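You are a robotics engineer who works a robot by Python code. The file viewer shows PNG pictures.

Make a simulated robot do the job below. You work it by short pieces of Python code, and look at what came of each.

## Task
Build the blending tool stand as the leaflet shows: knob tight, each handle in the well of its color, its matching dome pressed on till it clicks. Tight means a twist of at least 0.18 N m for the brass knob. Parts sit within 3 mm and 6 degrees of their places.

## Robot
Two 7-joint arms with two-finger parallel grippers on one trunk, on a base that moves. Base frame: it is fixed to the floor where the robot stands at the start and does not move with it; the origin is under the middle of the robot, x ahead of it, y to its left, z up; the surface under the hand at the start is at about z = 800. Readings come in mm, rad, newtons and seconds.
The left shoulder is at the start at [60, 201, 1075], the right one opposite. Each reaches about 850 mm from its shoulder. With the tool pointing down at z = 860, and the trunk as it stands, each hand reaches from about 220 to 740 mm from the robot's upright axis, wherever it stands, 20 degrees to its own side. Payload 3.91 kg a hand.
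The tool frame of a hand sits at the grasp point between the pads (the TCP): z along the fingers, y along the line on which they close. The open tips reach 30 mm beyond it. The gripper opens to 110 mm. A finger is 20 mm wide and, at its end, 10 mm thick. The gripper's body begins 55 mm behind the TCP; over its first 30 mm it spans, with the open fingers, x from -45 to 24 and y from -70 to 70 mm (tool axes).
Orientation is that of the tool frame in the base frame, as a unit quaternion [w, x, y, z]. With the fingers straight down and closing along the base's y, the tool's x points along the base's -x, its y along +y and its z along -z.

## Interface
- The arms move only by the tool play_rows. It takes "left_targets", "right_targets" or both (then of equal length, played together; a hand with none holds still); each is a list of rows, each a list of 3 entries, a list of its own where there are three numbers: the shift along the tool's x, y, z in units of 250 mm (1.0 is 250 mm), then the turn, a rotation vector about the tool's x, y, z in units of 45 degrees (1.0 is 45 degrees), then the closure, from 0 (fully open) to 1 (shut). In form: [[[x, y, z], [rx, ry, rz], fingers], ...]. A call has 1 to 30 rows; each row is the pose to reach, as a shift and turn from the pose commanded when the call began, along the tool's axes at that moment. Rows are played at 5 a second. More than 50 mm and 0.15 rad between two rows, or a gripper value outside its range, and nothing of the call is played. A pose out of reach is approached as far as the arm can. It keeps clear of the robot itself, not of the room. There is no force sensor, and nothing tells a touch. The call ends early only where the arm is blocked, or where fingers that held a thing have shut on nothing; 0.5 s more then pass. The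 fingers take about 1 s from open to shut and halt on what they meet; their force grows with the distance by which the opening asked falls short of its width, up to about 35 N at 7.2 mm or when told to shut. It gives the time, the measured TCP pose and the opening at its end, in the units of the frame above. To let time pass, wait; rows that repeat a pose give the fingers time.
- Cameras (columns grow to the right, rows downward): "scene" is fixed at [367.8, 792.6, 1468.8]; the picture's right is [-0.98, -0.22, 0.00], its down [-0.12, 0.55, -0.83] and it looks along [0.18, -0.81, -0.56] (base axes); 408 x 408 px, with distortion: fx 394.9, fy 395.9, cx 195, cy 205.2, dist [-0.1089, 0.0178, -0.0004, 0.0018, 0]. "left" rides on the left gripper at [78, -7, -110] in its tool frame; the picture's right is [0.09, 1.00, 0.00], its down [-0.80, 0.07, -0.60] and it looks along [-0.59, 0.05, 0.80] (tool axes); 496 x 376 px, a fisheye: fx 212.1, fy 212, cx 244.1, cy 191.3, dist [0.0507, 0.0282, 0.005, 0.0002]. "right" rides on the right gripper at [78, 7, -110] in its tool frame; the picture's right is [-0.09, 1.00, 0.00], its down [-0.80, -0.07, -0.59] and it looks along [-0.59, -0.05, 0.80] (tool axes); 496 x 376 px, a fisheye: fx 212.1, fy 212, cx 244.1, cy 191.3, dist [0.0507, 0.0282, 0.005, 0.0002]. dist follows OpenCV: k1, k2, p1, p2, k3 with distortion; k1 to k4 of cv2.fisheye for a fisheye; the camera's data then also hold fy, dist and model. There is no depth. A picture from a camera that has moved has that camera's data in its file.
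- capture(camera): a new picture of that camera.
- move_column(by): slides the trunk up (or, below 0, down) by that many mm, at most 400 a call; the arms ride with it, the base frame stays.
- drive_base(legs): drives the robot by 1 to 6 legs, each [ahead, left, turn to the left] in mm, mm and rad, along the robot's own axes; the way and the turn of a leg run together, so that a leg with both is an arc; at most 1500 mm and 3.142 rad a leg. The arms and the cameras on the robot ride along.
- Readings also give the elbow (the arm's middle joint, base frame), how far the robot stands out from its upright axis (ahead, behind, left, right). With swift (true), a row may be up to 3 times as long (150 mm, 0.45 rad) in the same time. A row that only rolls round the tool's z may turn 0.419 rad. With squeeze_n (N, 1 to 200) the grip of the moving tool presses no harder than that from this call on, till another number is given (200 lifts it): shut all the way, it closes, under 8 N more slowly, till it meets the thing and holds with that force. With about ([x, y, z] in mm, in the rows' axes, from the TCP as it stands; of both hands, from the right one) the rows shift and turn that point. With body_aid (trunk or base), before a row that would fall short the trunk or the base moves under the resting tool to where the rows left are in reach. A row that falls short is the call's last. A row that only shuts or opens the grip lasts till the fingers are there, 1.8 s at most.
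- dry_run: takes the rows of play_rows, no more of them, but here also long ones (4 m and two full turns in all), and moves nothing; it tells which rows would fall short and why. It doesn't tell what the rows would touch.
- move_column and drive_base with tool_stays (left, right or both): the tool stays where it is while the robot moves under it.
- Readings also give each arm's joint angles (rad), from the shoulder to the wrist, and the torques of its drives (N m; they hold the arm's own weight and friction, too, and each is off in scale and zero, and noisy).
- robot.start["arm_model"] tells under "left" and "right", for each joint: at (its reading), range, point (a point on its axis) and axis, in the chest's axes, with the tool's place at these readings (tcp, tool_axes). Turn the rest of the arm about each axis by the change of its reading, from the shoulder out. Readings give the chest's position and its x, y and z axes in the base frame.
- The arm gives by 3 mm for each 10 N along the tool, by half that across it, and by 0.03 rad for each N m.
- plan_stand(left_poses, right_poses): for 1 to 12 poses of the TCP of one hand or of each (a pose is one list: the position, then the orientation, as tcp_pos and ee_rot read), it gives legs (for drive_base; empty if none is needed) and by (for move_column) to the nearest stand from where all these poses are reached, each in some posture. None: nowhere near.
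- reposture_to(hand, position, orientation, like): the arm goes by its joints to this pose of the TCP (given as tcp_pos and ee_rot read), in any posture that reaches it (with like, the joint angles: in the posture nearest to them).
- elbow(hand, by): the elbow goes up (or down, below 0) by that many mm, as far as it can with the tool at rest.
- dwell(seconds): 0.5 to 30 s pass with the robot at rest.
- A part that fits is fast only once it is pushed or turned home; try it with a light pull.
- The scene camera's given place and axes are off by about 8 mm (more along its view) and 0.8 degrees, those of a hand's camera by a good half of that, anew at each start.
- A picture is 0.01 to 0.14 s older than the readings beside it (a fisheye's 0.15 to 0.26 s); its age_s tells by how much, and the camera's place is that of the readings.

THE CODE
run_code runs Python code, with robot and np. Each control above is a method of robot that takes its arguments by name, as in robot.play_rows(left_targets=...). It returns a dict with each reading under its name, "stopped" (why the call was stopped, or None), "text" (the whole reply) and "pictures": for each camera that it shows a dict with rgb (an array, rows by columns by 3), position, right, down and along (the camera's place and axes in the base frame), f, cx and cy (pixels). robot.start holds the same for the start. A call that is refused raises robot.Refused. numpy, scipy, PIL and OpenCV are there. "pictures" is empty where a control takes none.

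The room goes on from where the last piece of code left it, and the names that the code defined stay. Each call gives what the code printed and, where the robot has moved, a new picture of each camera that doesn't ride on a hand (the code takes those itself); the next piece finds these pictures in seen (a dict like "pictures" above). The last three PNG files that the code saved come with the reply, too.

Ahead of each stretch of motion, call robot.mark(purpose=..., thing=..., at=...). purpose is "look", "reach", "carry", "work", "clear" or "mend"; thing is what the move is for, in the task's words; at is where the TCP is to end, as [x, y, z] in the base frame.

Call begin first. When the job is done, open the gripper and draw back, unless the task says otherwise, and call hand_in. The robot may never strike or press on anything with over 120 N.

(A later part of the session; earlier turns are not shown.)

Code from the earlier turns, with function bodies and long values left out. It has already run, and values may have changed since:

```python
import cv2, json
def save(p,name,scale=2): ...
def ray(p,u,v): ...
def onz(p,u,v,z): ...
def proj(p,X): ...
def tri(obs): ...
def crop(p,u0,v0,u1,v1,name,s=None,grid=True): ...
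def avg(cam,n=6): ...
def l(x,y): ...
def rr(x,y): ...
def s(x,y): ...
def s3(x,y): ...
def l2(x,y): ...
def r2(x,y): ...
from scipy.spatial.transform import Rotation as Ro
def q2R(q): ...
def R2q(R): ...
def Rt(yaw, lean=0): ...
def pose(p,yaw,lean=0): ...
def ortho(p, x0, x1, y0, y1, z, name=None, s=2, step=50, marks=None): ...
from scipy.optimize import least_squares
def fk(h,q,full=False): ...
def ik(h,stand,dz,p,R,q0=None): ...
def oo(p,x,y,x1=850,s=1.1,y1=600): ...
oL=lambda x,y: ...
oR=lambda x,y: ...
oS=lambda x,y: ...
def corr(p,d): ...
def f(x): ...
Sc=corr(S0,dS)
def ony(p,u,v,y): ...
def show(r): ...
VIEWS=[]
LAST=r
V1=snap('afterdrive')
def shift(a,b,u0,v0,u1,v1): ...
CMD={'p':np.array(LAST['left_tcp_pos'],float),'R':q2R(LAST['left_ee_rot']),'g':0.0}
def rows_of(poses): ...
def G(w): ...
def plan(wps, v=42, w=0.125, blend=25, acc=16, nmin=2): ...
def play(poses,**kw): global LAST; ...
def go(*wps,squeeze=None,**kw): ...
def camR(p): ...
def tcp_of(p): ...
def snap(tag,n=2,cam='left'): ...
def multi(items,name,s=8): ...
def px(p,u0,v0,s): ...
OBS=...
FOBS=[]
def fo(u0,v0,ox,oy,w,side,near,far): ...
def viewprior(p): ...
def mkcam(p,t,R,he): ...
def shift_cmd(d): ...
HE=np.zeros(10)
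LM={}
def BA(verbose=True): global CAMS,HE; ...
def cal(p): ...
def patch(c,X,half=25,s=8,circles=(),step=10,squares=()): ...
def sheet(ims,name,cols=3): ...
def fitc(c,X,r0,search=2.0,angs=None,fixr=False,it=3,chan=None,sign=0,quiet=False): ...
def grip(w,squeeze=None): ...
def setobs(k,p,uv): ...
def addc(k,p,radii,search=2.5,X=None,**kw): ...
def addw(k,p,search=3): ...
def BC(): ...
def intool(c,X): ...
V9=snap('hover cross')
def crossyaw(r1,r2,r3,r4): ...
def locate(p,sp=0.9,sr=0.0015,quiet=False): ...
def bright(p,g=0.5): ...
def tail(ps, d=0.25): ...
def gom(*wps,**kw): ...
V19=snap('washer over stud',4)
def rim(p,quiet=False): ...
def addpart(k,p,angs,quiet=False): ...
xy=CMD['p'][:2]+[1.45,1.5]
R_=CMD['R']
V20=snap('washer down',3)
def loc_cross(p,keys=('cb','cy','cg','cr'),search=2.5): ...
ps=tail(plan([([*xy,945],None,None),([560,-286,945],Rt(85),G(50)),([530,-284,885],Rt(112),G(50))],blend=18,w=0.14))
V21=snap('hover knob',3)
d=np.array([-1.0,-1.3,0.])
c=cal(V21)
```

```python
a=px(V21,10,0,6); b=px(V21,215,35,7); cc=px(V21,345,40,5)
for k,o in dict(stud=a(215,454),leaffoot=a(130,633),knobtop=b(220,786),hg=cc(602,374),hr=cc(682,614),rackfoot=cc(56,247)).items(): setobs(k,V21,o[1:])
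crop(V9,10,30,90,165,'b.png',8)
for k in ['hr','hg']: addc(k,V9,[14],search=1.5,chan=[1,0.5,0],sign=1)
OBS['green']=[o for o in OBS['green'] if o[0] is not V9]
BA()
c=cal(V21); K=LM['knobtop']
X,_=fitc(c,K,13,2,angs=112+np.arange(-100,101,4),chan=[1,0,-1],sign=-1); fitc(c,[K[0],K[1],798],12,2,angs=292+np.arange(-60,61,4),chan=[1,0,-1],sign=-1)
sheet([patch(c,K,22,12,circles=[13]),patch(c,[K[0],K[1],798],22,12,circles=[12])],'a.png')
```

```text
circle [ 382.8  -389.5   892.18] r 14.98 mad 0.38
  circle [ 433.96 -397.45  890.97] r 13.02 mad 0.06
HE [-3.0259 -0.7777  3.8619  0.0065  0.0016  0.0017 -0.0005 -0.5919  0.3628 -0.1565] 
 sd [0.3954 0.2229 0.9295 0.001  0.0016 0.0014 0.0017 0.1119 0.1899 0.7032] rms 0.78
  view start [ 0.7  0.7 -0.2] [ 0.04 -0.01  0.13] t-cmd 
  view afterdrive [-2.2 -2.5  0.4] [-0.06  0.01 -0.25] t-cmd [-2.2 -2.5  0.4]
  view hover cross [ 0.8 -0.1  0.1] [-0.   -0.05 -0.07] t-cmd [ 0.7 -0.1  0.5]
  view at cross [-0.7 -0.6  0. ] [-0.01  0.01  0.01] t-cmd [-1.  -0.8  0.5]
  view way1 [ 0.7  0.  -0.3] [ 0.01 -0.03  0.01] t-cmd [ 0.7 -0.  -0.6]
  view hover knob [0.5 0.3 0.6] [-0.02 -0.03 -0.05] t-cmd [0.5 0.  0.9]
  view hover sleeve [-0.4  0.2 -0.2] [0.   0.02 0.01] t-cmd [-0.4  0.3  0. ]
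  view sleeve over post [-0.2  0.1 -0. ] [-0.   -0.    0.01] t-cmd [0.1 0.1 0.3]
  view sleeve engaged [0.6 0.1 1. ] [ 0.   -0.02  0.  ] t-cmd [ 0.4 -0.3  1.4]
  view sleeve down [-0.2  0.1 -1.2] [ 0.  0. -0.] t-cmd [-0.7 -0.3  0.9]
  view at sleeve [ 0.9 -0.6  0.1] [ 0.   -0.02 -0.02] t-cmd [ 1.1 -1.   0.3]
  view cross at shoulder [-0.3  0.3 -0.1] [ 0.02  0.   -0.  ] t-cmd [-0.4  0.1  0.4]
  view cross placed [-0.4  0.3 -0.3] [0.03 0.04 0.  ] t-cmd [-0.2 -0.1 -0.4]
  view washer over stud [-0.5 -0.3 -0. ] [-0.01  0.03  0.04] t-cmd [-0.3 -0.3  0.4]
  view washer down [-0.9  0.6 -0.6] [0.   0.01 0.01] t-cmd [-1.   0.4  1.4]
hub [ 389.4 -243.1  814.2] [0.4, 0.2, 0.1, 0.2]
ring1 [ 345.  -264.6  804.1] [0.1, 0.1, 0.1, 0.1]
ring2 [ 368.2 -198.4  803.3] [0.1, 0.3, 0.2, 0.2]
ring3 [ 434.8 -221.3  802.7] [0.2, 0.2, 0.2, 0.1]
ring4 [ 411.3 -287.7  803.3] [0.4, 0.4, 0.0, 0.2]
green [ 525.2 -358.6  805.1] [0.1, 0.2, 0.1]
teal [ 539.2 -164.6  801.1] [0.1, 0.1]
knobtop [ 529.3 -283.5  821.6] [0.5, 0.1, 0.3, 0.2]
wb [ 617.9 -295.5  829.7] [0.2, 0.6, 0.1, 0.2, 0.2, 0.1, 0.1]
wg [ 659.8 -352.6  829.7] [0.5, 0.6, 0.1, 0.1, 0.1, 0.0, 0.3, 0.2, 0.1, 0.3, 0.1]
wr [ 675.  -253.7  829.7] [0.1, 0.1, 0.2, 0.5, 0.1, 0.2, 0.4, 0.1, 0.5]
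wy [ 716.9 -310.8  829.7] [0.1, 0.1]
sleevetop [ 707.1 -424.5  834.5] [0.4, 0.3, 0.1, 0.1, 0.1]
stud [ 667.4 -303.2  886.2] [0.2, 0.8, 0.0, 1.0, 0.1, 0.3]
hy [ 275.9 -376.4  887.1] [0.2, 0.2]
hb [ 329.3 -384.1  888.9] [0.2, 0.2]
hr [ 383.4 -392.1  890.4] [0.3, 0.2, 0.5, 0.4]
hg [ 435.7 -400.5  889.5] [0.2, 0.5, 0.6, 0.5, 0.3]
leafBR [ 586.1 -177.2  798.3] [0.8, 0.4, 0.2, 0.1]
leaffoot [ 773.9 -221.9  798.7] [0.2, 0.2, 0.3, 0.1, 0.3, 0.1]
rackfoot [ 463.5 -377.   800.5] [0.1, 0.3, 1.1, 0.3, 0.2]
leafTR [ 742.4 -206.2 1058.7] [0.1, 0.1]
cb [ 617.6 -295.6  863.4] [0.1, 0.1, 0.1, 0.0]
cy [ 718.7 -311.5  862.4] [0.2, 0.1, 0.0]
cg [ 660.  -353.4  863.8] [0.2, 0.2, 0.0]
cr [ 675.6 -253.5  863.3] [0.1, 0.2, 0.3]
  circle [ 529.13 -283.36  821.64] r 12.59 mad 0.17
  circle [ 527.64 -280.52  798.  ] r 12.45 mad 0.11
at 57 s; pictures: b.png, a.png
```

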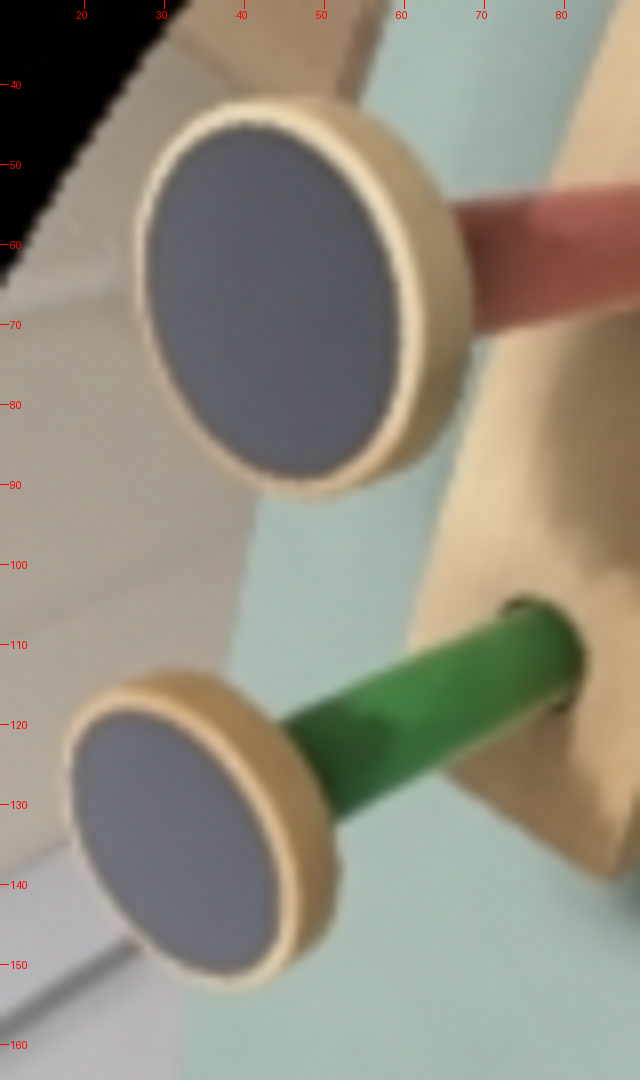

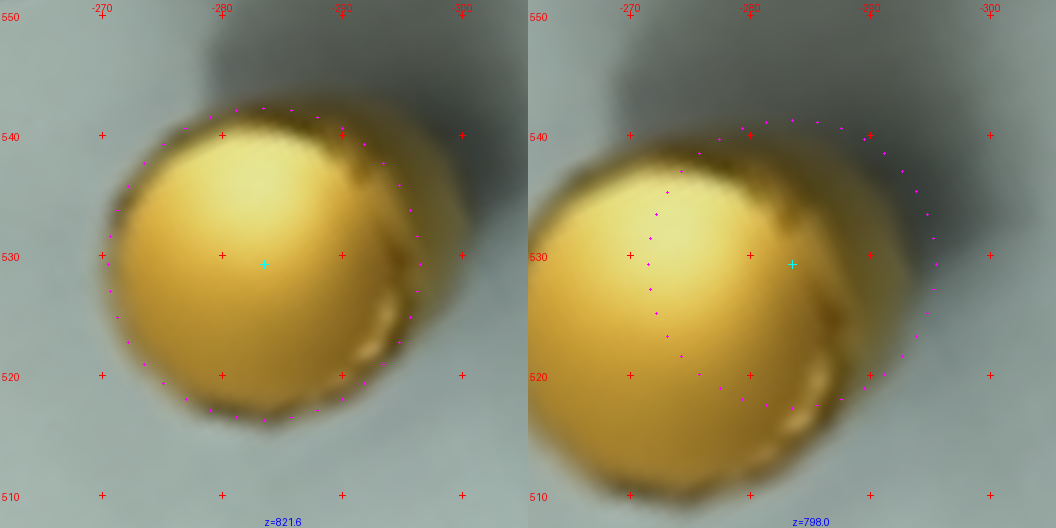

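```python
c=cal(V21); xy=CMD['p'][:2]+np.array([529.2,-283.4])-c['t'][:2]
go(([*xy,834.5],None,G(38)),v=20,acc=9)
grip(0,squeeze=12)
V22=snap('knob held',3); c=cal(V22)
X,_=fitc(c,K,12.6,2.5,angs=112+np.arange(-70,71,4),chan=[1,0,-1],sign=-1,fixr=True); print(intool(c,X))
crop(V22,200,125,300,215,'a.png',10); sheet([patch(c,[c['t'][0],c['t'][1],821.6],22,14,circles=[11.5,13]),patch(c,[c['t'][0],c['t'][1],798.3],22,14,circles=[9,12])],'b.png')
```

```text
t 57.9 stop None pos [529.2, -284.5, 836.7] w 37.9 q [-0.337, 1.056, -0.632, 1.71, 0.403, 0.503, 2.44] tq [-6.88, -15.75, -0.18, -3.23, -0.06, -0.11, -0.05] chest [47.6, -73.1, 1124.6]
   euler zyx [112.17  -0.1    0.06]
   err [ 0.5 -1.1  2.2]
t 59.2 stop None pos [528.7, -284.0, 836.6] w 26.0 q [-0.321, 1.044, -0.606, 1.714, 0.361, 0.49, 2.47] tq [-7.01, -14.28, -0.23, -3.05, -0.23, 0.0, 0.0] chest [47.6, -72.9, 1124.5]
   euler zyx [112.18   0.13   0.19]
   err [-0.  -0.6  2.1]
  snap knob held 21 camtcp-cmd [ 0.7 -1.1  0.5] [-0.22  0.1   0.11]
  circle [ 528.19 -282.45  821.64] r 12.6 mad 0.2
[-1.39063224  0.10932932 13.22797378]
at 59 s; pictures: scene, a.png, b.png
```

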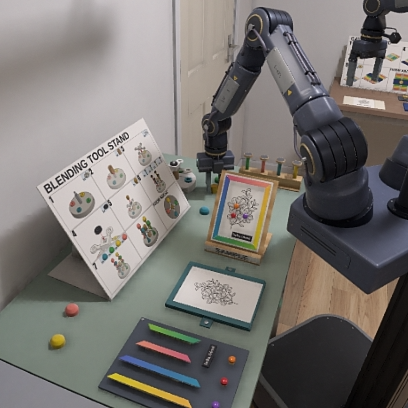

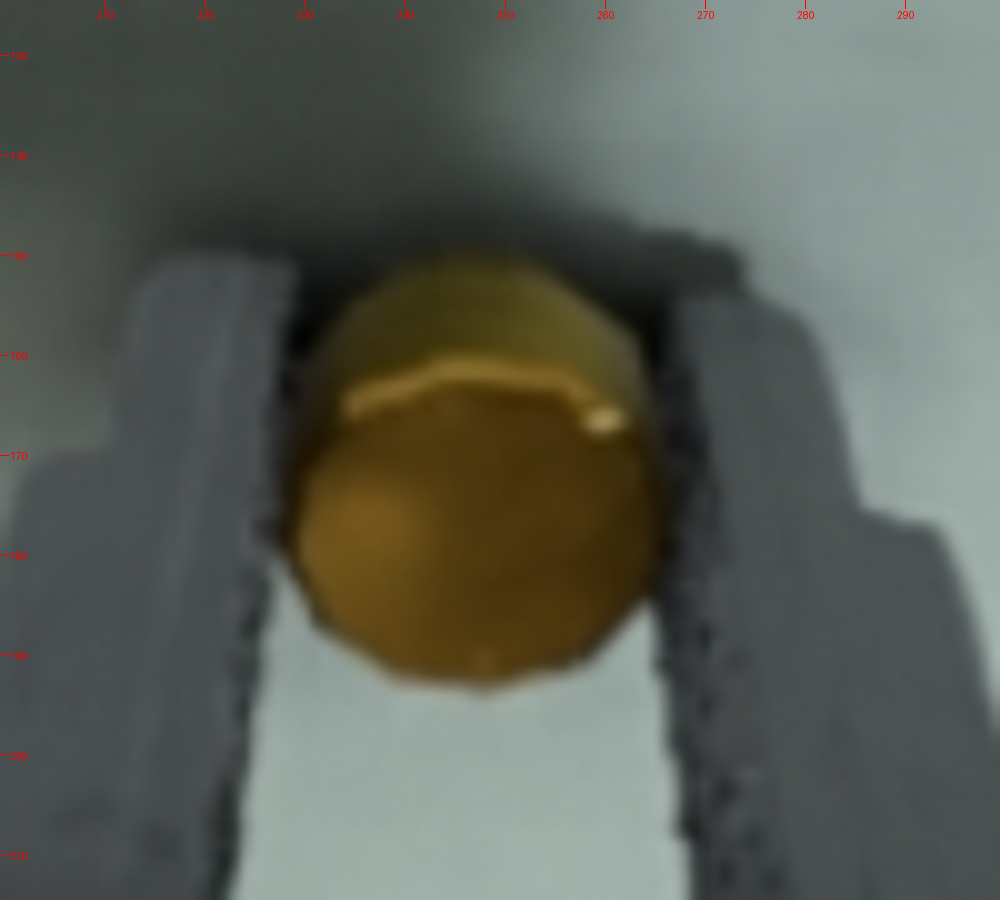

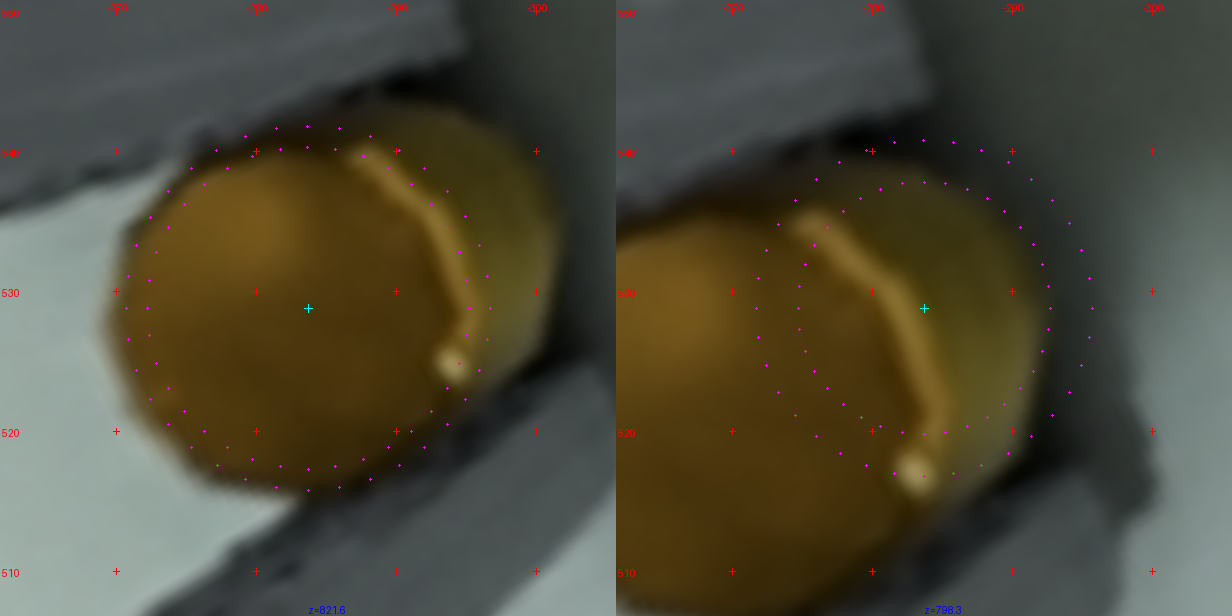

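```python
held=np.array([-1.1,0.0,13.2]); B=BC()
Rg=Rt(115); tgt=np.array([B[0],B[1],928])-(Rg@held)*[1,1,0]
robot.mark(purpose='carry',thing='brass knob onto the stud',at=[tgt[0],tgt[1],922])
gom(([531,-284,905],None,None),([590,-292,950],Rg,None),([tgt[0],tgt[1],948],Rg,None),(tgt,Rg,None),blend=20,v=36)
V23=snap('knob over stud',3); c=loc_cross(V23,search=3); crop(V23,150,50,350,230,'a.png',6); save(V23,'b.png',2)
X,_=fitc(c,c['t']+c['R']@held,12.9,2,angs=115+np.arange(-70,71,4),chan=[1,0,-1],sign=-1,fixr=True); print(intool(c,X),X-B)
```

```text
t 61.4 stop None pos [666.9, -302.4, 929.4] w 26.1 q [-0.182, 1.023, -0.726, 1.204, 0.318, 0.986, 2.459] tq [-7.81, -17.55, -0.44, -6.23, 0.06, -0.11, -0.04] chest [48.0, -73.0, 1124.5]
   euler zyx [115.   0.   0.]
   err [-1.   1.8  1.4]
  snap knob over stud 22 camtcp-cmd [0.7 0.3 1.5] [-0.18  0.01 -0.1 ]
  located knob over stud [ 669.9  -304.93  931.69] t-cmd [ 2.02 -0.78  3.69] res [-0.71  0.39 -0.64 -1.1  -0.23  0.09  1.64  0.72]
  circle [ 669.25 -303.95  918.49] r 12.9 mad 0.17
[-1.16981909  0.16978298 13.20009379] [ 1.83250972 -0.78637961 88.76629942]
at 61 s; pictures: scene, a.png, b.png
```

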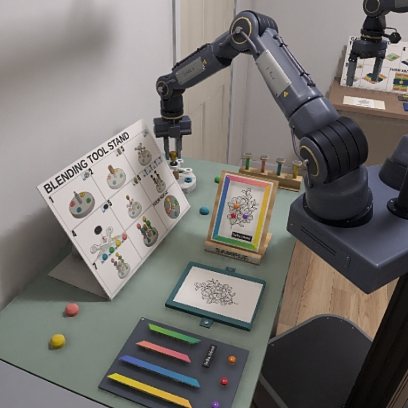

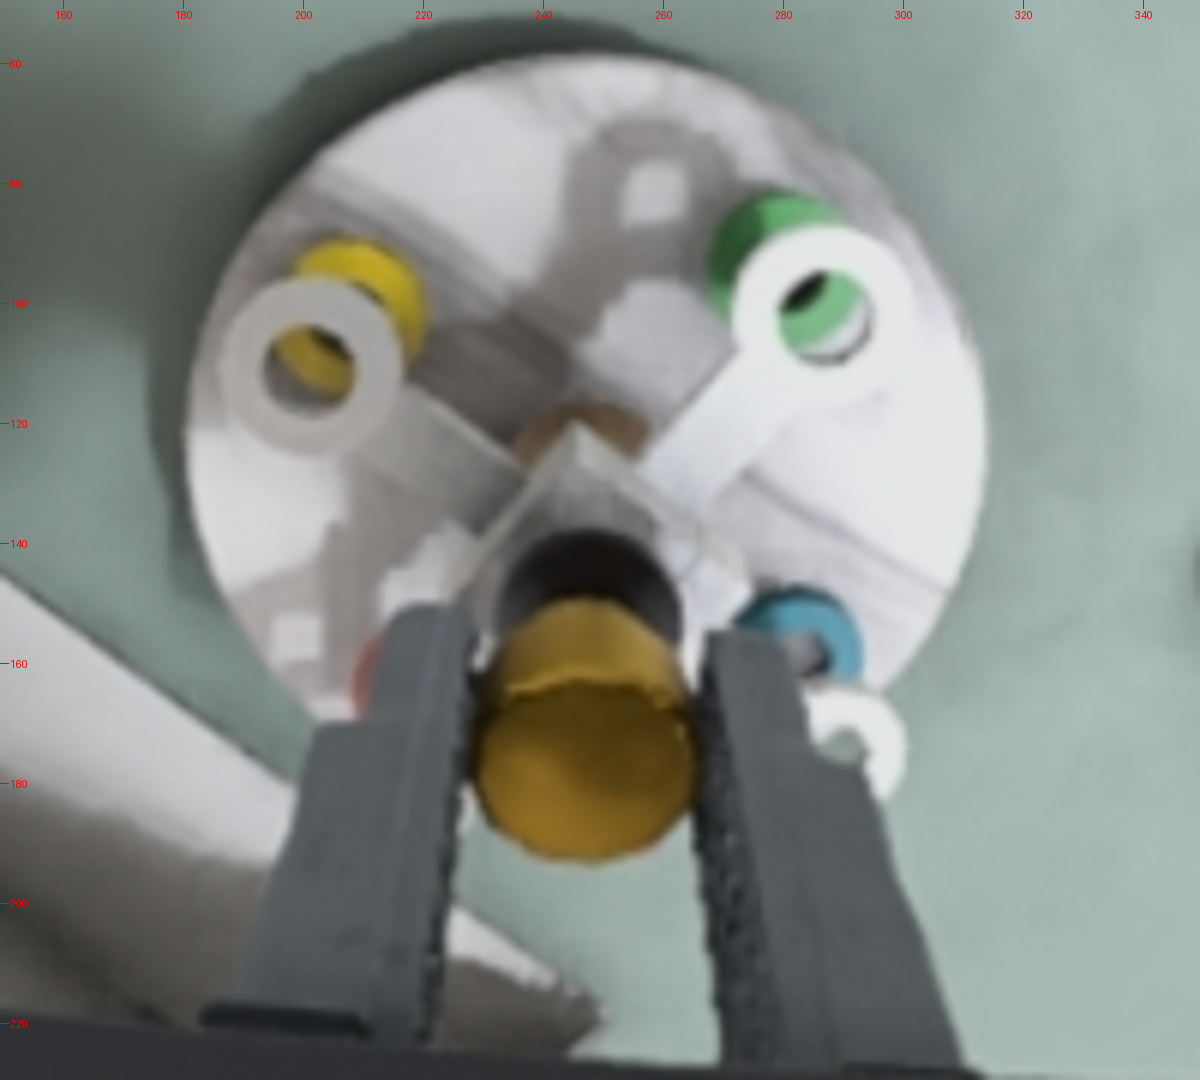

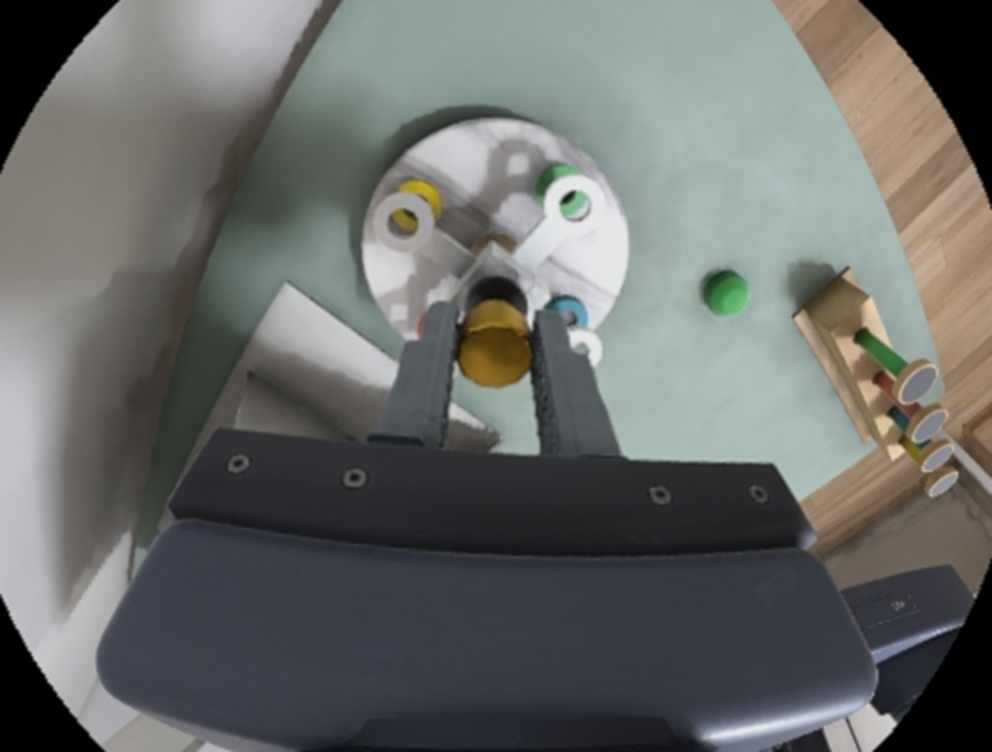

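```python
def dropobs(k,p): OBS[k]=[o for o in OBS[k] if o[0] is not p]
dropobs('cb',V23); dropobs('cr',V23); CAMS.pop(V23['tag'])
for k in ['cy','cg']: addc(k,V23,[6.4],2.5,chan=[0,0,1],sign=1)
setobs('leaffoot',V23,(286/2-.5,281/2-.5)); setobs('rackfoot',V23,(793/2-.5,317/2-.5)); setobs('hg',V23,(918/2-.5,383/2-.5))
import inspect
def BA(verbose=True):
    global HE,CAMS
    vs=[]
    for o in OBS.values():
        for p,u,v in o:
            if not any(p is a for a in vs): vs.append(p)
    pri=[viewprior(p) for p in vs]; keys=list(OBS)
    X0=np.array([LM[k] if k in LM else tri(OBS[k])[0] for k in keys])
    per=[[(j,u,v) for j,k in enumerate(keys) for p,u,v in OBS[k] if p is a] for a in vs]
    per=[(np.array([a[0] for a in b]),np.array([a[1:] for a in b])) for b in per]; nv=len(vs)
    def cams(x): return [mkcam(p,pri[i][0]+x[10+6*i:13+6*i],cv2.Rodrigues(x[13+6*i:16+6*i].copy())[0]@pri[i][1],x[:10]) for i,p in enumerate(vs)]
    F=np.array(FOBS)
    def f(x):
        he=x[:10]; X=x[10+6*nv:].reshape(-1,3); cs=cams(x); r=[]
        for c,(j,uv) in zip(cs,per): r.append(((proj(c,X[j])-uv)/0.3).ravel())
        c=mkcam(V1,np.zeros(3),np.eye(3),he)
        Pt=np.stack([F[:,0]*(10+he[7]),F[:,1]*(F[:,2]/2+he[8]),np.full(len(F),30+he[9])],1)
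        r.append(((proj(c,Pt)-F[:,3:])/0.4).ravel())
        r+= [he[:3]/3,he[3:6]/0.006,[he[6]/0.003,he[7]/0.7,he[8]/0.5,he[9]/0.7]]
        for i in range(nv): r+=[x[10+6*i:13+6*i]/(1.5*pri[i][2]),x[13+6*i:16+6*i]/0.0014]
        D=dict(zip(keys,X))
        for pre in 'wc':
            W=np.array([D[pre+k] for k in 'bgyr']); c0=W.mean(0); r+=[(W[:,2]-c0[2])/0.1]
            if pre=='w': r+=[(D['stud'][:2]-c0[:2])/0.1]
            for i in range(4):
                a=W[i]-c0; b=W[(i+1)%4]-c0; r.append(np.array([b[0]+a[1],b[1]-a[0],np.linalg.norm(a)-50])/0.1)
        return np.concatenate(r)
    sol=least_squares(f,np.r_[HE,np.zeros(6*nv),X0.ravel()],loss='soft_l1',x_scale='jac',f_scale=1.5,max_nfev=25)
    HE=sol.x[:10].copy(); cs=cams(sol.x); CAMS={p['tag']:c for p,c in zip(vs,cs)}
    sd=np.sqrt(np.diag(np.linalg.pinv(sol.jac.T@sol.jac)))
    print('HE',HE.round(4),'\n sd',sd[:10].round(4),'rms',np.sqrt(np.mean(sol.fun**2)).round(2))
    for i,p in enumerate(vs):
        if verbose or p is VIEWS[-1]: print('  view',p['tag'],np.degrees(sol.x[13+6*i:16+6*i]).round(2),'t-cmd',(cs[i]['t']-p['cmd']['p']).round(1) if 'cmd' in p else '')
    for k,X in zip(keys,sol.x[10+6*nv:].reshape(-1,3)):
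        LM[k]=X
        if verbose: print(k,X.round(1),[round(float(np.linalg.norm(proj(CAMS[p['tag']],X)-[u,v])),1) for p,u,v in OBS[k]])
BA(); B=BC(); c=cal(V23)
print('knob-B',c['t']+c['R']@held-B)
for z in [875,879]: print(fitc(c,[B[0],B[1],z],13,2.5,angs=295+np.arange(-80,81,4),chan=[1,1,1],sign=1)[0]-B)
def spin(y0,y1,z0,z1,ax,off,g,step=23):
    n=int(np.ceil(abs(y1-y0)/step)); out=[]
    for i in range(1,n+1):
        R=Rt(y0+(y1-y0)*i/n); out.append((np.array([ax[0],ax[1],z0+(z1-z0)*i/n])-R@np.array([off,0,0]),R,g))
    return out
def rows_of(poses):
    out=[]; prev=np.zeros(3)
    for p,R,g in poses:
        rv=Ro.from_matrix(CMD['R'].T@R).as_rotvec(); n=np.linalg.norm(rv)
        if n>1e-6:
            alt=rv*(1-2*np.pi/n)
            if np.linalg.norm(alt-prev)<np.linalg.norm(rv-prev): rv=alt
        prev=rv
        out.append([list(map(float,CMD['R'].T@(np.array(p)-CMD['p'])/250)),list(map(float,rv/(np.pi/4))),float(g)])
    return out
print(robot.dry_run(left_targets=rows_of(spin(115,-245,922,920,B,-1.1,1)))['text'])
print(robot.dry_run(left_targets=rows_of(spin(115,175,922,920,B,-1.1,1,10)))['text'])
```

```text
circle [ 715.6  -311.02  862.43] r 6.47 mad 0.08
  circle [ 658.68 -352.83  863.8 ] r 6.5 mad 0.09
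HE [-3.0628 -1.0256  3.7437  0.0053  0.0021  0.0009 -0.0017 -0.5769  0.4417 -0.1559] 
 sd [0.3933 0.2136 0.9186 0.001  0.0016 0.0014 0.0017 0.1113 0.1857 0.7028] rms 0.74
  view start [ 0.03 -0.02  0.1 ] t-cmd 
  view afterdrive [-0.07  0.01 -0.27] t-cmd [-2.4 -3.2  0.2]
  view hover cross [ 0.01 -0.06 -0.09] t-cmd [ 0.6 -0.2  0.4]
  view at cross [-0.01  0.01  0.01] t-cmd [-1.2 -0.9  0.6]
  view way1 [ 0.01 -0.02  0.01] t-cmd [ 1.  -0.2 -1. ]
  view hover knob [-0.   -0.04  0.  ] t-cmd [0.5 0.3 0.9]
  view hover sleeve [-0.    0.03  0.01] t-cmd [-0.4  0.5 -0.1]
  view sleeve over post [-0.01  0.    0.  ] t-cmd [-0.   0.1  0.3]
  view sleeve engaged [ 0.   -0.01  0.01] t-cmd [ 0.3 -0.3  1.8]
  view sleeve down [-0.01  0.01 -0.  ] t-cmd [-0.8 -0.2  1.1]
  view at sleeve [ 0.01 -0.02 -0.01] t-cmd [ 1.  -0.7  0.4]
  view cross at shoulder [ 0.02  0.   -0.  ] t-cmd [-0.6  0.2  0.5]
  view cross placed [0.03 0.04 0.01] t-cmd [-0.1 -0.3 -0.9]
  view washer over stud [0.   0.03 0.04] t-cmd [-0.5 -0.4  0.1]
  view knob over stud [-0.02  0.03 -0.04] t-cmd [0.4 0.3 2.5]
  view washer down [0.   0.01 0.01] t-cmd [-1.1  0.2  1. ]
hub [ 389.2 -243.2  814.2] [0.4, 0.1, 0.1, 0.1]
ring1 [ 344.8 -264.7  804. ] [0.1, 0.0, 0.1, 0.1]
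ring2 [ 368.  -198.4  803.3] [0.1, 0.3, 0.2, 0.2]
ring3 [ 434.7 -221.3  802.7] [0.2, 0.2, 0.2, 0.1]
ring4 [ 411.1 -287.9  803.3] [0.4, 0.3, 0.0, 0.1]
green [ 525.2 -358.6  805.1] [0.1, 0.2, 0.1]
teal [ 539.  -164.5  801.4] [0.1, 0.0]
knobtop [ 529.3 -283.3  821.7] [0.5, 0.2, 0.4, 0.2]
wb [ 617.6 -295.5  830.4] [0.3, 0.6, 0.1, 0.2, 0.2, 0.1, 0.1]
wg [ 659.4 -352.5  830.4] [0.5, 0.6, 0.0, 0.1, 0.2, 0.1, 0.2, 0.2, 0.1, 0.3, 0.1]
wr [ 674.5 -253.7  830.4] [0.2, 0.2, 0.3, 0.4, 0.1, 0.2, 0.3, 0.1, 0.4]
wy [ 716.4 -310.6  830.4] [0.2, 0.1]
sleevetop [ 706.7 -424.2  834.9] [0.4, 0.3, 0.1, 0.0, 0.1]
stud [ 667.  -303.1  886.8] [0.2, 0.9, 0.1, 1.1, 0.1, 0.4]
hy [ 275.7 -376.7  887.1] [0.2, 0.2]
hb [ 329.1 -384.3  888.9] [0.2, 0.2]
hr [ 383.3 -392.2  890.5] [0.3, 0.3, 0.4, 0.3]
hg [ 435.7 -400.7  889.3] [0.2, 0.5, 0.7, 0.5, 0.2, 0.4]
leafBR [ 585.7 -177.4  799.3] [0.7, 0.3, 0.1, 0.1]
leaffoot [ 772.7 -222.1  799.9] [0.2, 0.3, 0.2, 0.1, 0.2, 0.1, 0.2]
rackfoot [ 463.4 -377.1  800.3] [0.2, 0.3, 1.1, 0.3, 0.3, 0.0]
leafTR [ 742.4 -206.2 1058.8] [0.0, 0.0]
cb [ 617.2 -295.9  865.2] [0.2, 0.2, 0.2, 0.2]
cy [ 716.  -311.3  865.2] [0.4, 0.1, 0.1, 0.1]
cg [ 658.9 -353.   865.2] [0.4, 0.2, 0.2, 0.2]
cr [ 674.3 -254.2  865.2] [0.1, 0.2, 0.4]
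knob-B [ 0.784591    0.24542966 86.91151119]
  circle [ 666.64 -302.55  875.  ] r 12.38 mad 0.08
[-0.34253294  0.52815691 44.63527248]
  circle [ 667.67 -304.18  879.  ] r 12.05 mad 0.08
[ 0.69010261 -1.1081924  48.63527248]
every row is in reach
left hand would fall short: row 6 (row 6: joint 7 at its end (1 is at the shoulder); short by 0.0 mm and 0.052 rad; another posture of the arm reaches the last pose; with body_aid the robot looks for a place from which the rows are in reach)
at 61 s; pictures: scene
```

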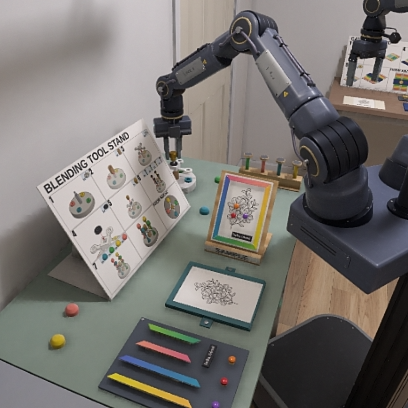

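```python
AX=CMD['p'][:2]+(CMD['R']@held)[:2]-[0.6,0.2]
R_=CMD['R']; xy=AX-(R_@held)[:2]
play([(np.r_[xy,z],R_,1.0) for z in [926,923.5,921.2,919.8,919.5]])
def ringobs(p,keys=None,quiet=True):
    c=cal(p); out=[]
    for k in keys or ['cb','cg','cy','cr']:
        t=intool(c,LM[k]); a=abs(np.degrees(np.arctan2(t[1],t[0])))
        if keys is None and 95<a<170: continue
        X,r_=fitc(c,LM[k],6.4,3,chan=[1,1,1],sign=1,quiet=quiet)
        if abs(r_-6.4)<0.3: out.append((k,X)); setobs(k,p,proj(c,X))
    print('  rings',[(k,(X-LM[k])[:2].round(1).tolist()) for k,X in out]); return out
def wrench(r,h='left'):
    q=r[h+'_joint angles']; pos,R,pts,axs=fk(h,q,True); return np.array([np.cross(a,pos-p)[2]/1000 for p,a in zip(pts,axs)])
print('Jz',wrench(LAST).round(3))
V24=snap('knob on stud',3); V24['contact']=True; ringobs(V24); c=locate(V24,sp=1.5)
X,_=fitc(c,c['t']+c['R']@held,12.9,2,angs=115+np.arange(-70,71,4),chan=[1,0,-1],sign=-1,fixr=True); print(intool(c,X),X-B)
crop(V24,150,50,350,230,'a.png',6)
```

```text
t 62.5 stop None pos [667.7, -303.8, 925.3] w 26.4 q [-0.178, 1.031, -0.723, 1.204, 0.323, 0.97, 2.459] tq [-6.43, -12.66, 0.37, -3.73, 0.22, -0.02, -0.02] chest [46.2, -73.3, 1124.2]
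   euler zyx [115.07   0.19  -0.12]
   err [0.4 0.6 5.8]
Jz [-0.181 -0.467 -0.075 -0.248  0.001 -0.002  0.   ]
  snap knob on stud 23 camtcp-cmd [ 1.2 -0.6  5.6] [-0.28 -0.15 -0.03]
  rings [('cg', [-0.0, -0.5]), ('cy', [0.1, -0.4])]
  located knob on stud [ 668.07 -303.86  924.92] t-cmd [0.78 0.5  5.42] res [ 0.01 -0.01 -0.01  0.01]
  circle [ 667.41 -302.85  911.72] r 12.9 mad 0.14
[-1.24779882  0.1860157  13.19911115] [ 0.42618012  0.22591385 81.3505045 ]
at 63 s; pictures: scene, a.png
```

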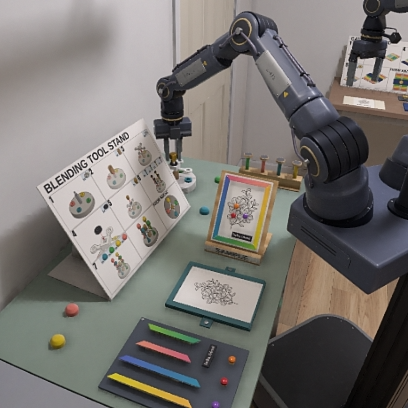

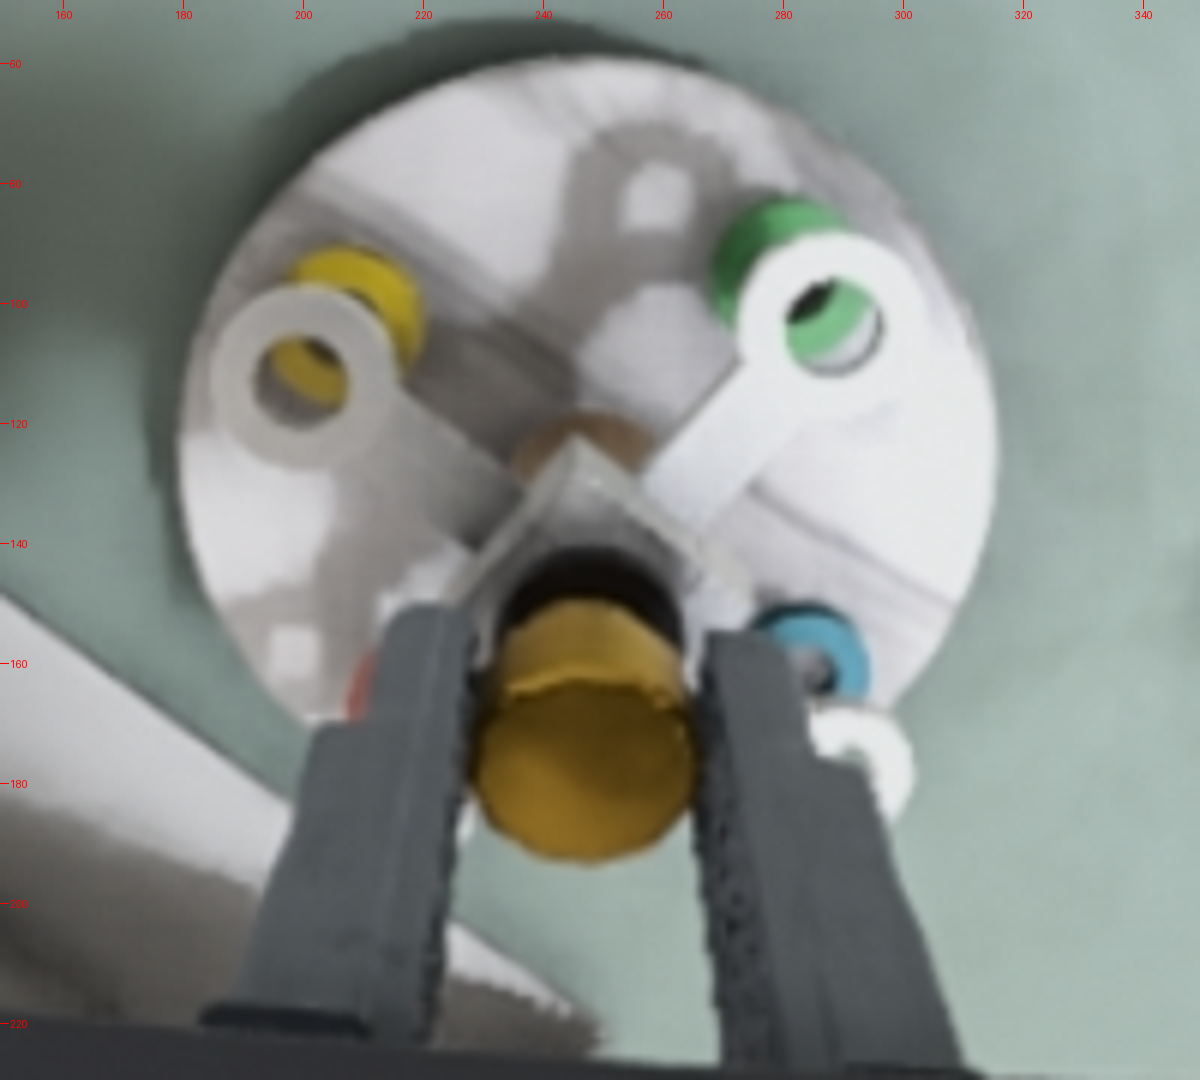

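```python
robot.mark(purpose='work',thing='brass knob: screw it onto the stud',at=[AX[0],AX[1],920])
AX=AX-[0.3,0.1]
play(spin(115,-15,921.5,921.2,AX,-1.1,1.0,19))
def knobcheck(tag,yaw):
    p=snap(tag,2); p['contact']=True; o=ringobs(p); c=locate(p,sp=2)
    X,_=fitc(c,c['t']+c['R']@held,12.9,2,angs=yaw+np.arange(-70,71,4),chan=[1,0,-1],sign=-1,fixr=True,quiet=True); print('  knob in tool',intool(c,X).round(2),'vs axis',(X-B)[:2].round(2),'top z',X[2].round(2))
    crop(p,150,50,350,230,'a.png',5); return p
V25=knobcheck('turn1',-15); save(V25,'b.png',2)
```

```text
Traceback (most recent call last):
  File "code45", line 4, in <module>
    play(spin(115,-15,921.5,921.2,AX,-1.1,1.0,19))
    ~~~~^^^^^^^^^^^^^^^^^^^^^^^^^^^^^^^^^^^^^^^^^^
  File "code12", line 29, in play
    r=robot.play_rows(left_targets=rows_of(ch),**kw); LAST=r
Refused: row 1 steps farther than a row can; nothing moved
at 63 s; pictures: scene
```

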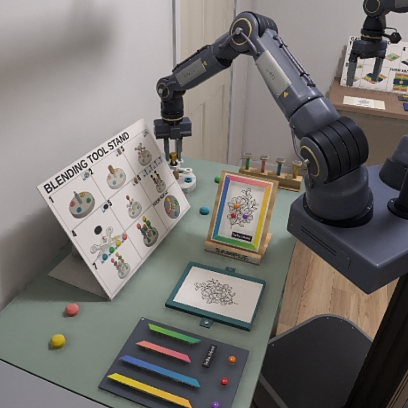

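```python
YAW=115.
def screw(y1,z0,z1,off,g=1.0,step=20,**kw):
    global YAW
    s_=np.sign(y1-YAW); ya=YAW+s_*min(7,abs(y1-YAW))
    first=spin(YAW,ya,z0,z0,AX,off,g,8)
    try:
        play(first+(spin(ya,y1,z0,z1,AX,off,g,step) if abs(y1-ya)>0.01 else []),**kw)
    except robot.Refused as e:
        print('refused',e,'-> swift'); play(first+spin(ya,y1,z0,z1,AX,off,g,step),swift=True,**kw)
    YAW=y1
screw(-15,921.5,921.2,-1.1)
def knobcheck(tag,yaw):
    p=snap(tag,2); p['contact']=True; o=ringobs(p); c=locate(p,sp=2)
    X,_=fitc(c,c['t']+c['R']@held,12.9,2,angs=yaw+np.arange(-70,71,4),chan=[1,0,-1],sign=-1,fixr=True,quiet=True); print('  knob in tool',intool(c,X).round(2),'vs axis',(X-B)[:2].round(2),'top z',X[2].round(2))
    crop(p,150,50,350,230,'a.png',5); return p
V25=knobcheck('turn1',-15); save(V25,'b.png',2)
```

```text
t 64.6 stop None pos [665.2, -303.1, 921.6] w 25.9 q [0.068, 0.927, -0.229, 1.215, -0.195, 0.951, 0.492] tq [-6.74, -18.56, 0.94, -6.43, -0.31, 0.06, -0.07] chest [46.9, -70.8, 1125.9]
   euler zyx [-15.17   0.1   -0.13]
   err [-0.3  0.1  0.4]
  snap turn1 24 camtcp-cmd [0.2 0.3 0.4] [-0.13  0.15 -0.15]
  rings [('cb', [-0.1, 0.9]), ('cy', [-0.0, -1.9]), ('cr', [1.4, -0.7])]
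  located turn1 [ 665.44 -302.57  921.  ] t-cmd [-0.02  0.61 -0.2 ] res [-1.11  0.46  1.07  0.19  0.39 -0.66]
  knob in tool [-2.28 -0.05 13.2 ] vs axis [ 0.61 -0.15] top z 907.8
at 65 s; pictures: scene, a.png, b.png
```

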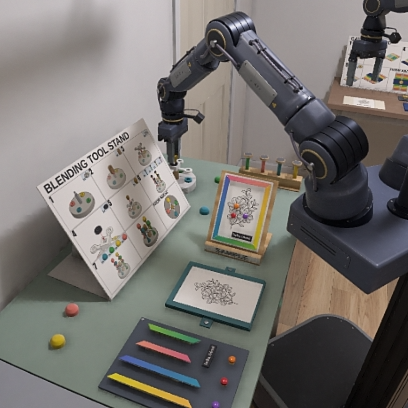

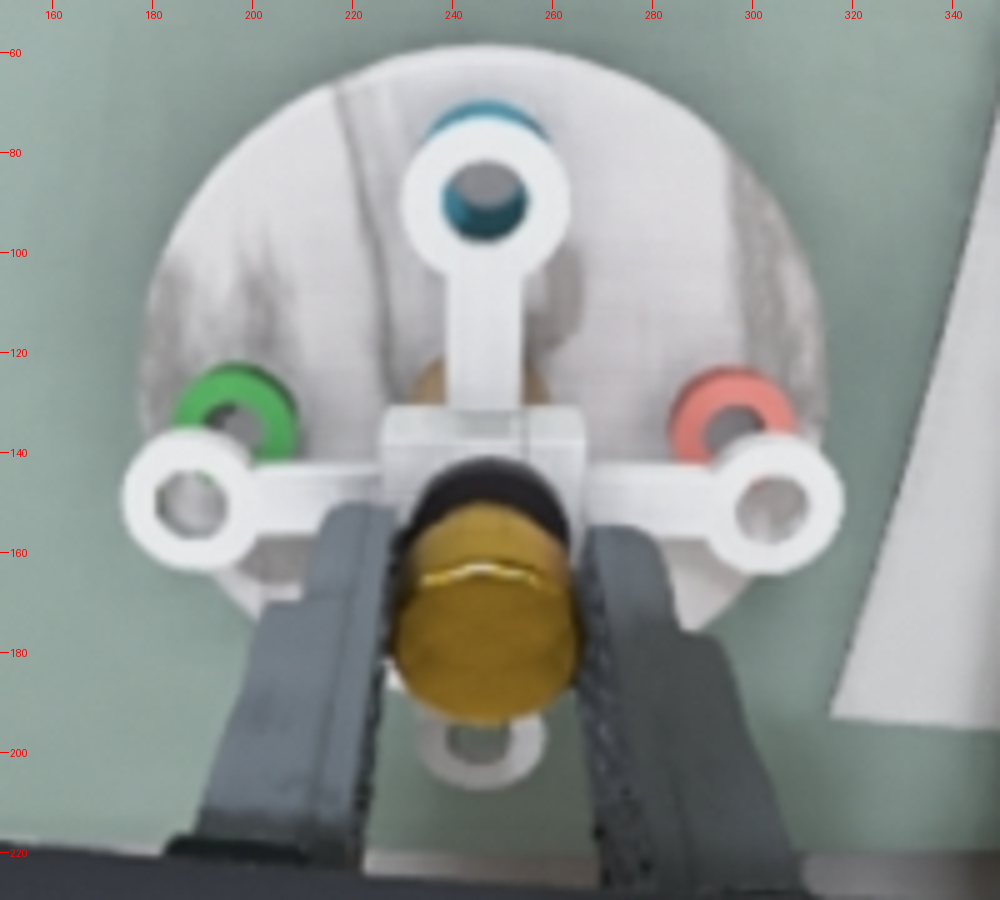

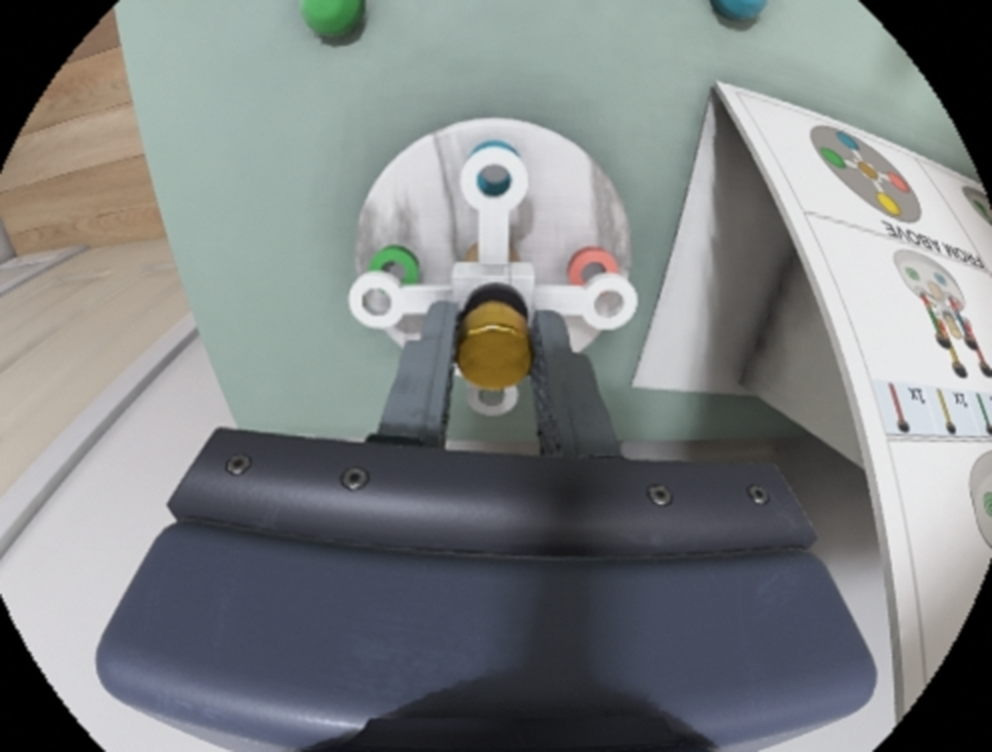

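```python
c=cal(V25); print(onz(c,632/2-.5,386/2-.5,799.5)-LM['leaffoot'],onz(c,716/2-.5,82/2-.5,799.5)-LM['leafBR'])
multi([(bright(V23,.7),220,135,275,205),(bright(V24,.7),220,135,275,205),(bright(V25,.7),220,135,275,205)],'a.png',8)
S3=avg('scene',3); crop(bright(S3,.7),150,110,210,200,'b.png',11)
```

```text
[ 0.66765624 -1.64686401 -0.44577648] [1.24879527 1.75454933 0.17192668]
at 65 s; pictures: a.png, b.png
```

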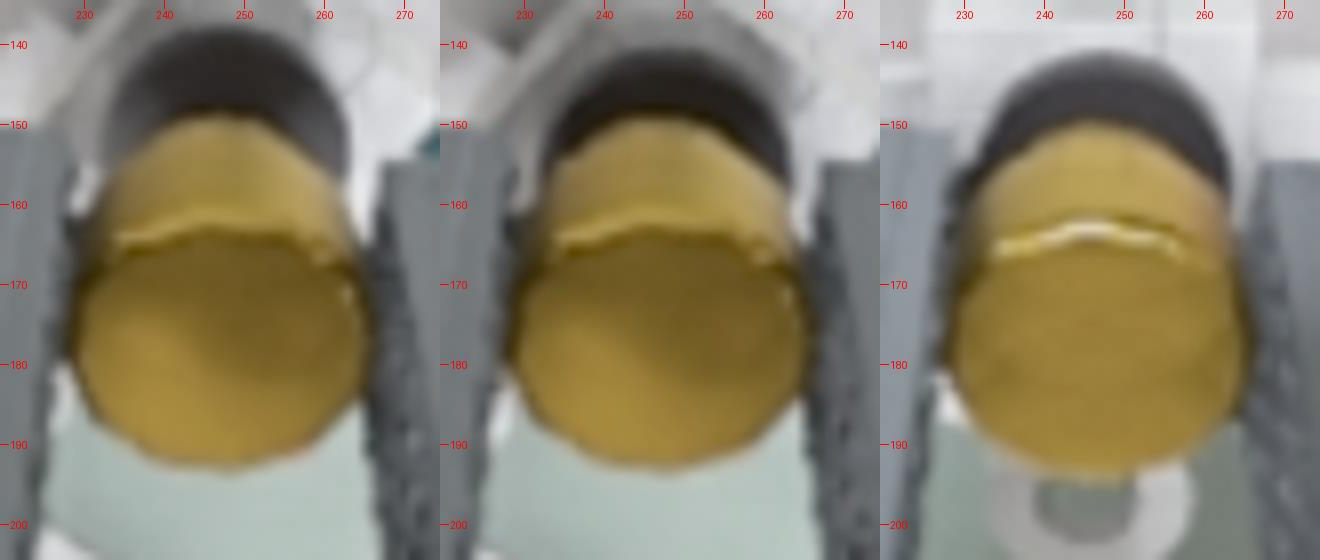

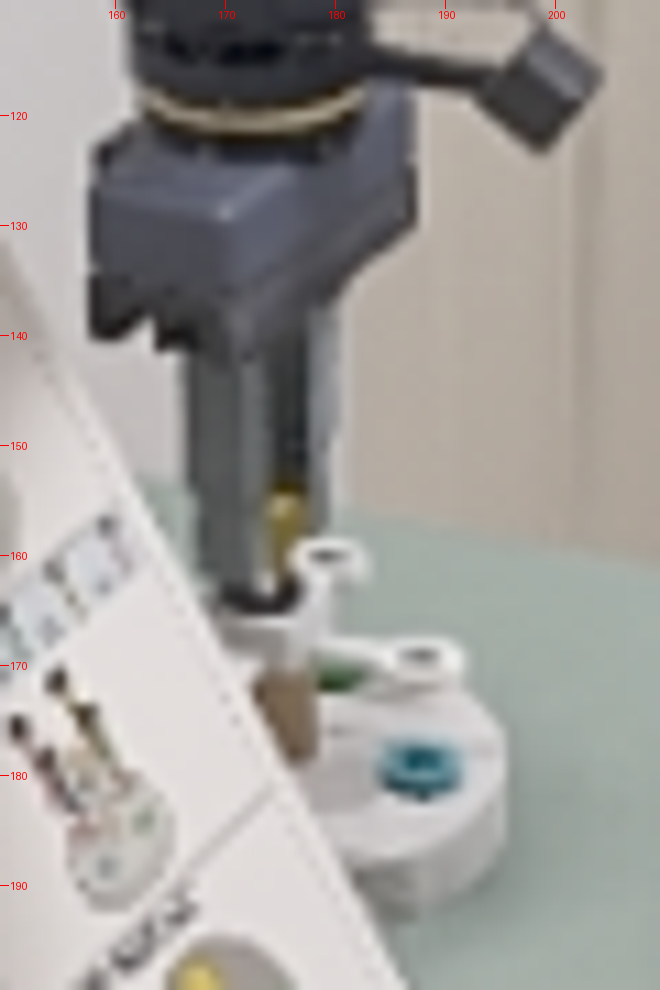

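```python
for k in ['cb','cy','cr','cg']: dropobs(k,V25)
def knobcheck(tag,yaw):
    p=snap(tag,2); p['contact']=True; o=ringobs(p)
    t,R,_=viewprior(p); ob=[(LM[k],u,v) for k in OBS for q,u,v in OBS[k] if q is p]
    for k in OBS: dropobs(k,p)
    if len(ob)>=2:
        X=np.array([a[0] for a in ob]); uv=np.array([a[1:] for a in ob]); mk=lambda x:mkcam(p,t+x[:3],cv2.Rodrigues(x[3:].copy())[0]@R,HE)
        s_=least_squares(lambda x:np.r_[((proj(mk(x),X)-uv)/0.2).ravel(),x[:3]/2,x[3:5]/0.0015,x[5]/0.05],np.zeros(6),x_scale='jac'); c=mk(s_.x); CAMS[tag]=c
        print('  hand',c['t'].round(2),'t-cmd',(c['t']-CMD['p']).round(2),'dyaw',np.degrees(s_.x[5]).round(2))
    c=cal(p)
    X,_=fitc(c,c['t']+c['R']@held,12.9,2.5,angs=yaw+np.arange(-70,71,4),chan=[1,0,-1],sign=-1,fixr=True,quiet=True); print('  knob in tool',intool(c,X).round(2),'vs axis',(X-B)[:2].round(2),'top z',X[2].round(2))
    crop(p,150,50,350,230,'a.png',5); return p
screw(-150,920.4,919.4,-1.5,step=17)
V26=knobcheck('turn2',YAW); save(V26,'b.png',2)
```

```text
t 66.7 stop None pos [665.0, -303.4, 921.3] w 25.9 q [0.332, 0.934, 0.253, 1.206, -0.635, 1.047, -1.623] tq [-5.06, -19.36, 2.14, -5.73, -1.11, -0.28, -0.07] chest [46.7, -70.6, 1125.9]
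   euler zyx [-150.09   -0.33   -0.09]
   err [-2.8 -0.7  1.9]
  snap turn2 25 camtcp-cmd [ 0.3 -0.7  1.7] [-0.1   0.33  0.02]
  rings [('cy', [-1.3, -2.5]), ('cr', [0.7, -1.2])]
  hand [ 667.53 -302.44  921.36] t-cmd [-0.28  0.27  1.96] dyaw 1.92
  knob in tool [-2.31 -0.33 13.21] vs axis [-1.66 -0.34] top z 908.16
at 67 s; pictures: scene, a.png, b.png
```

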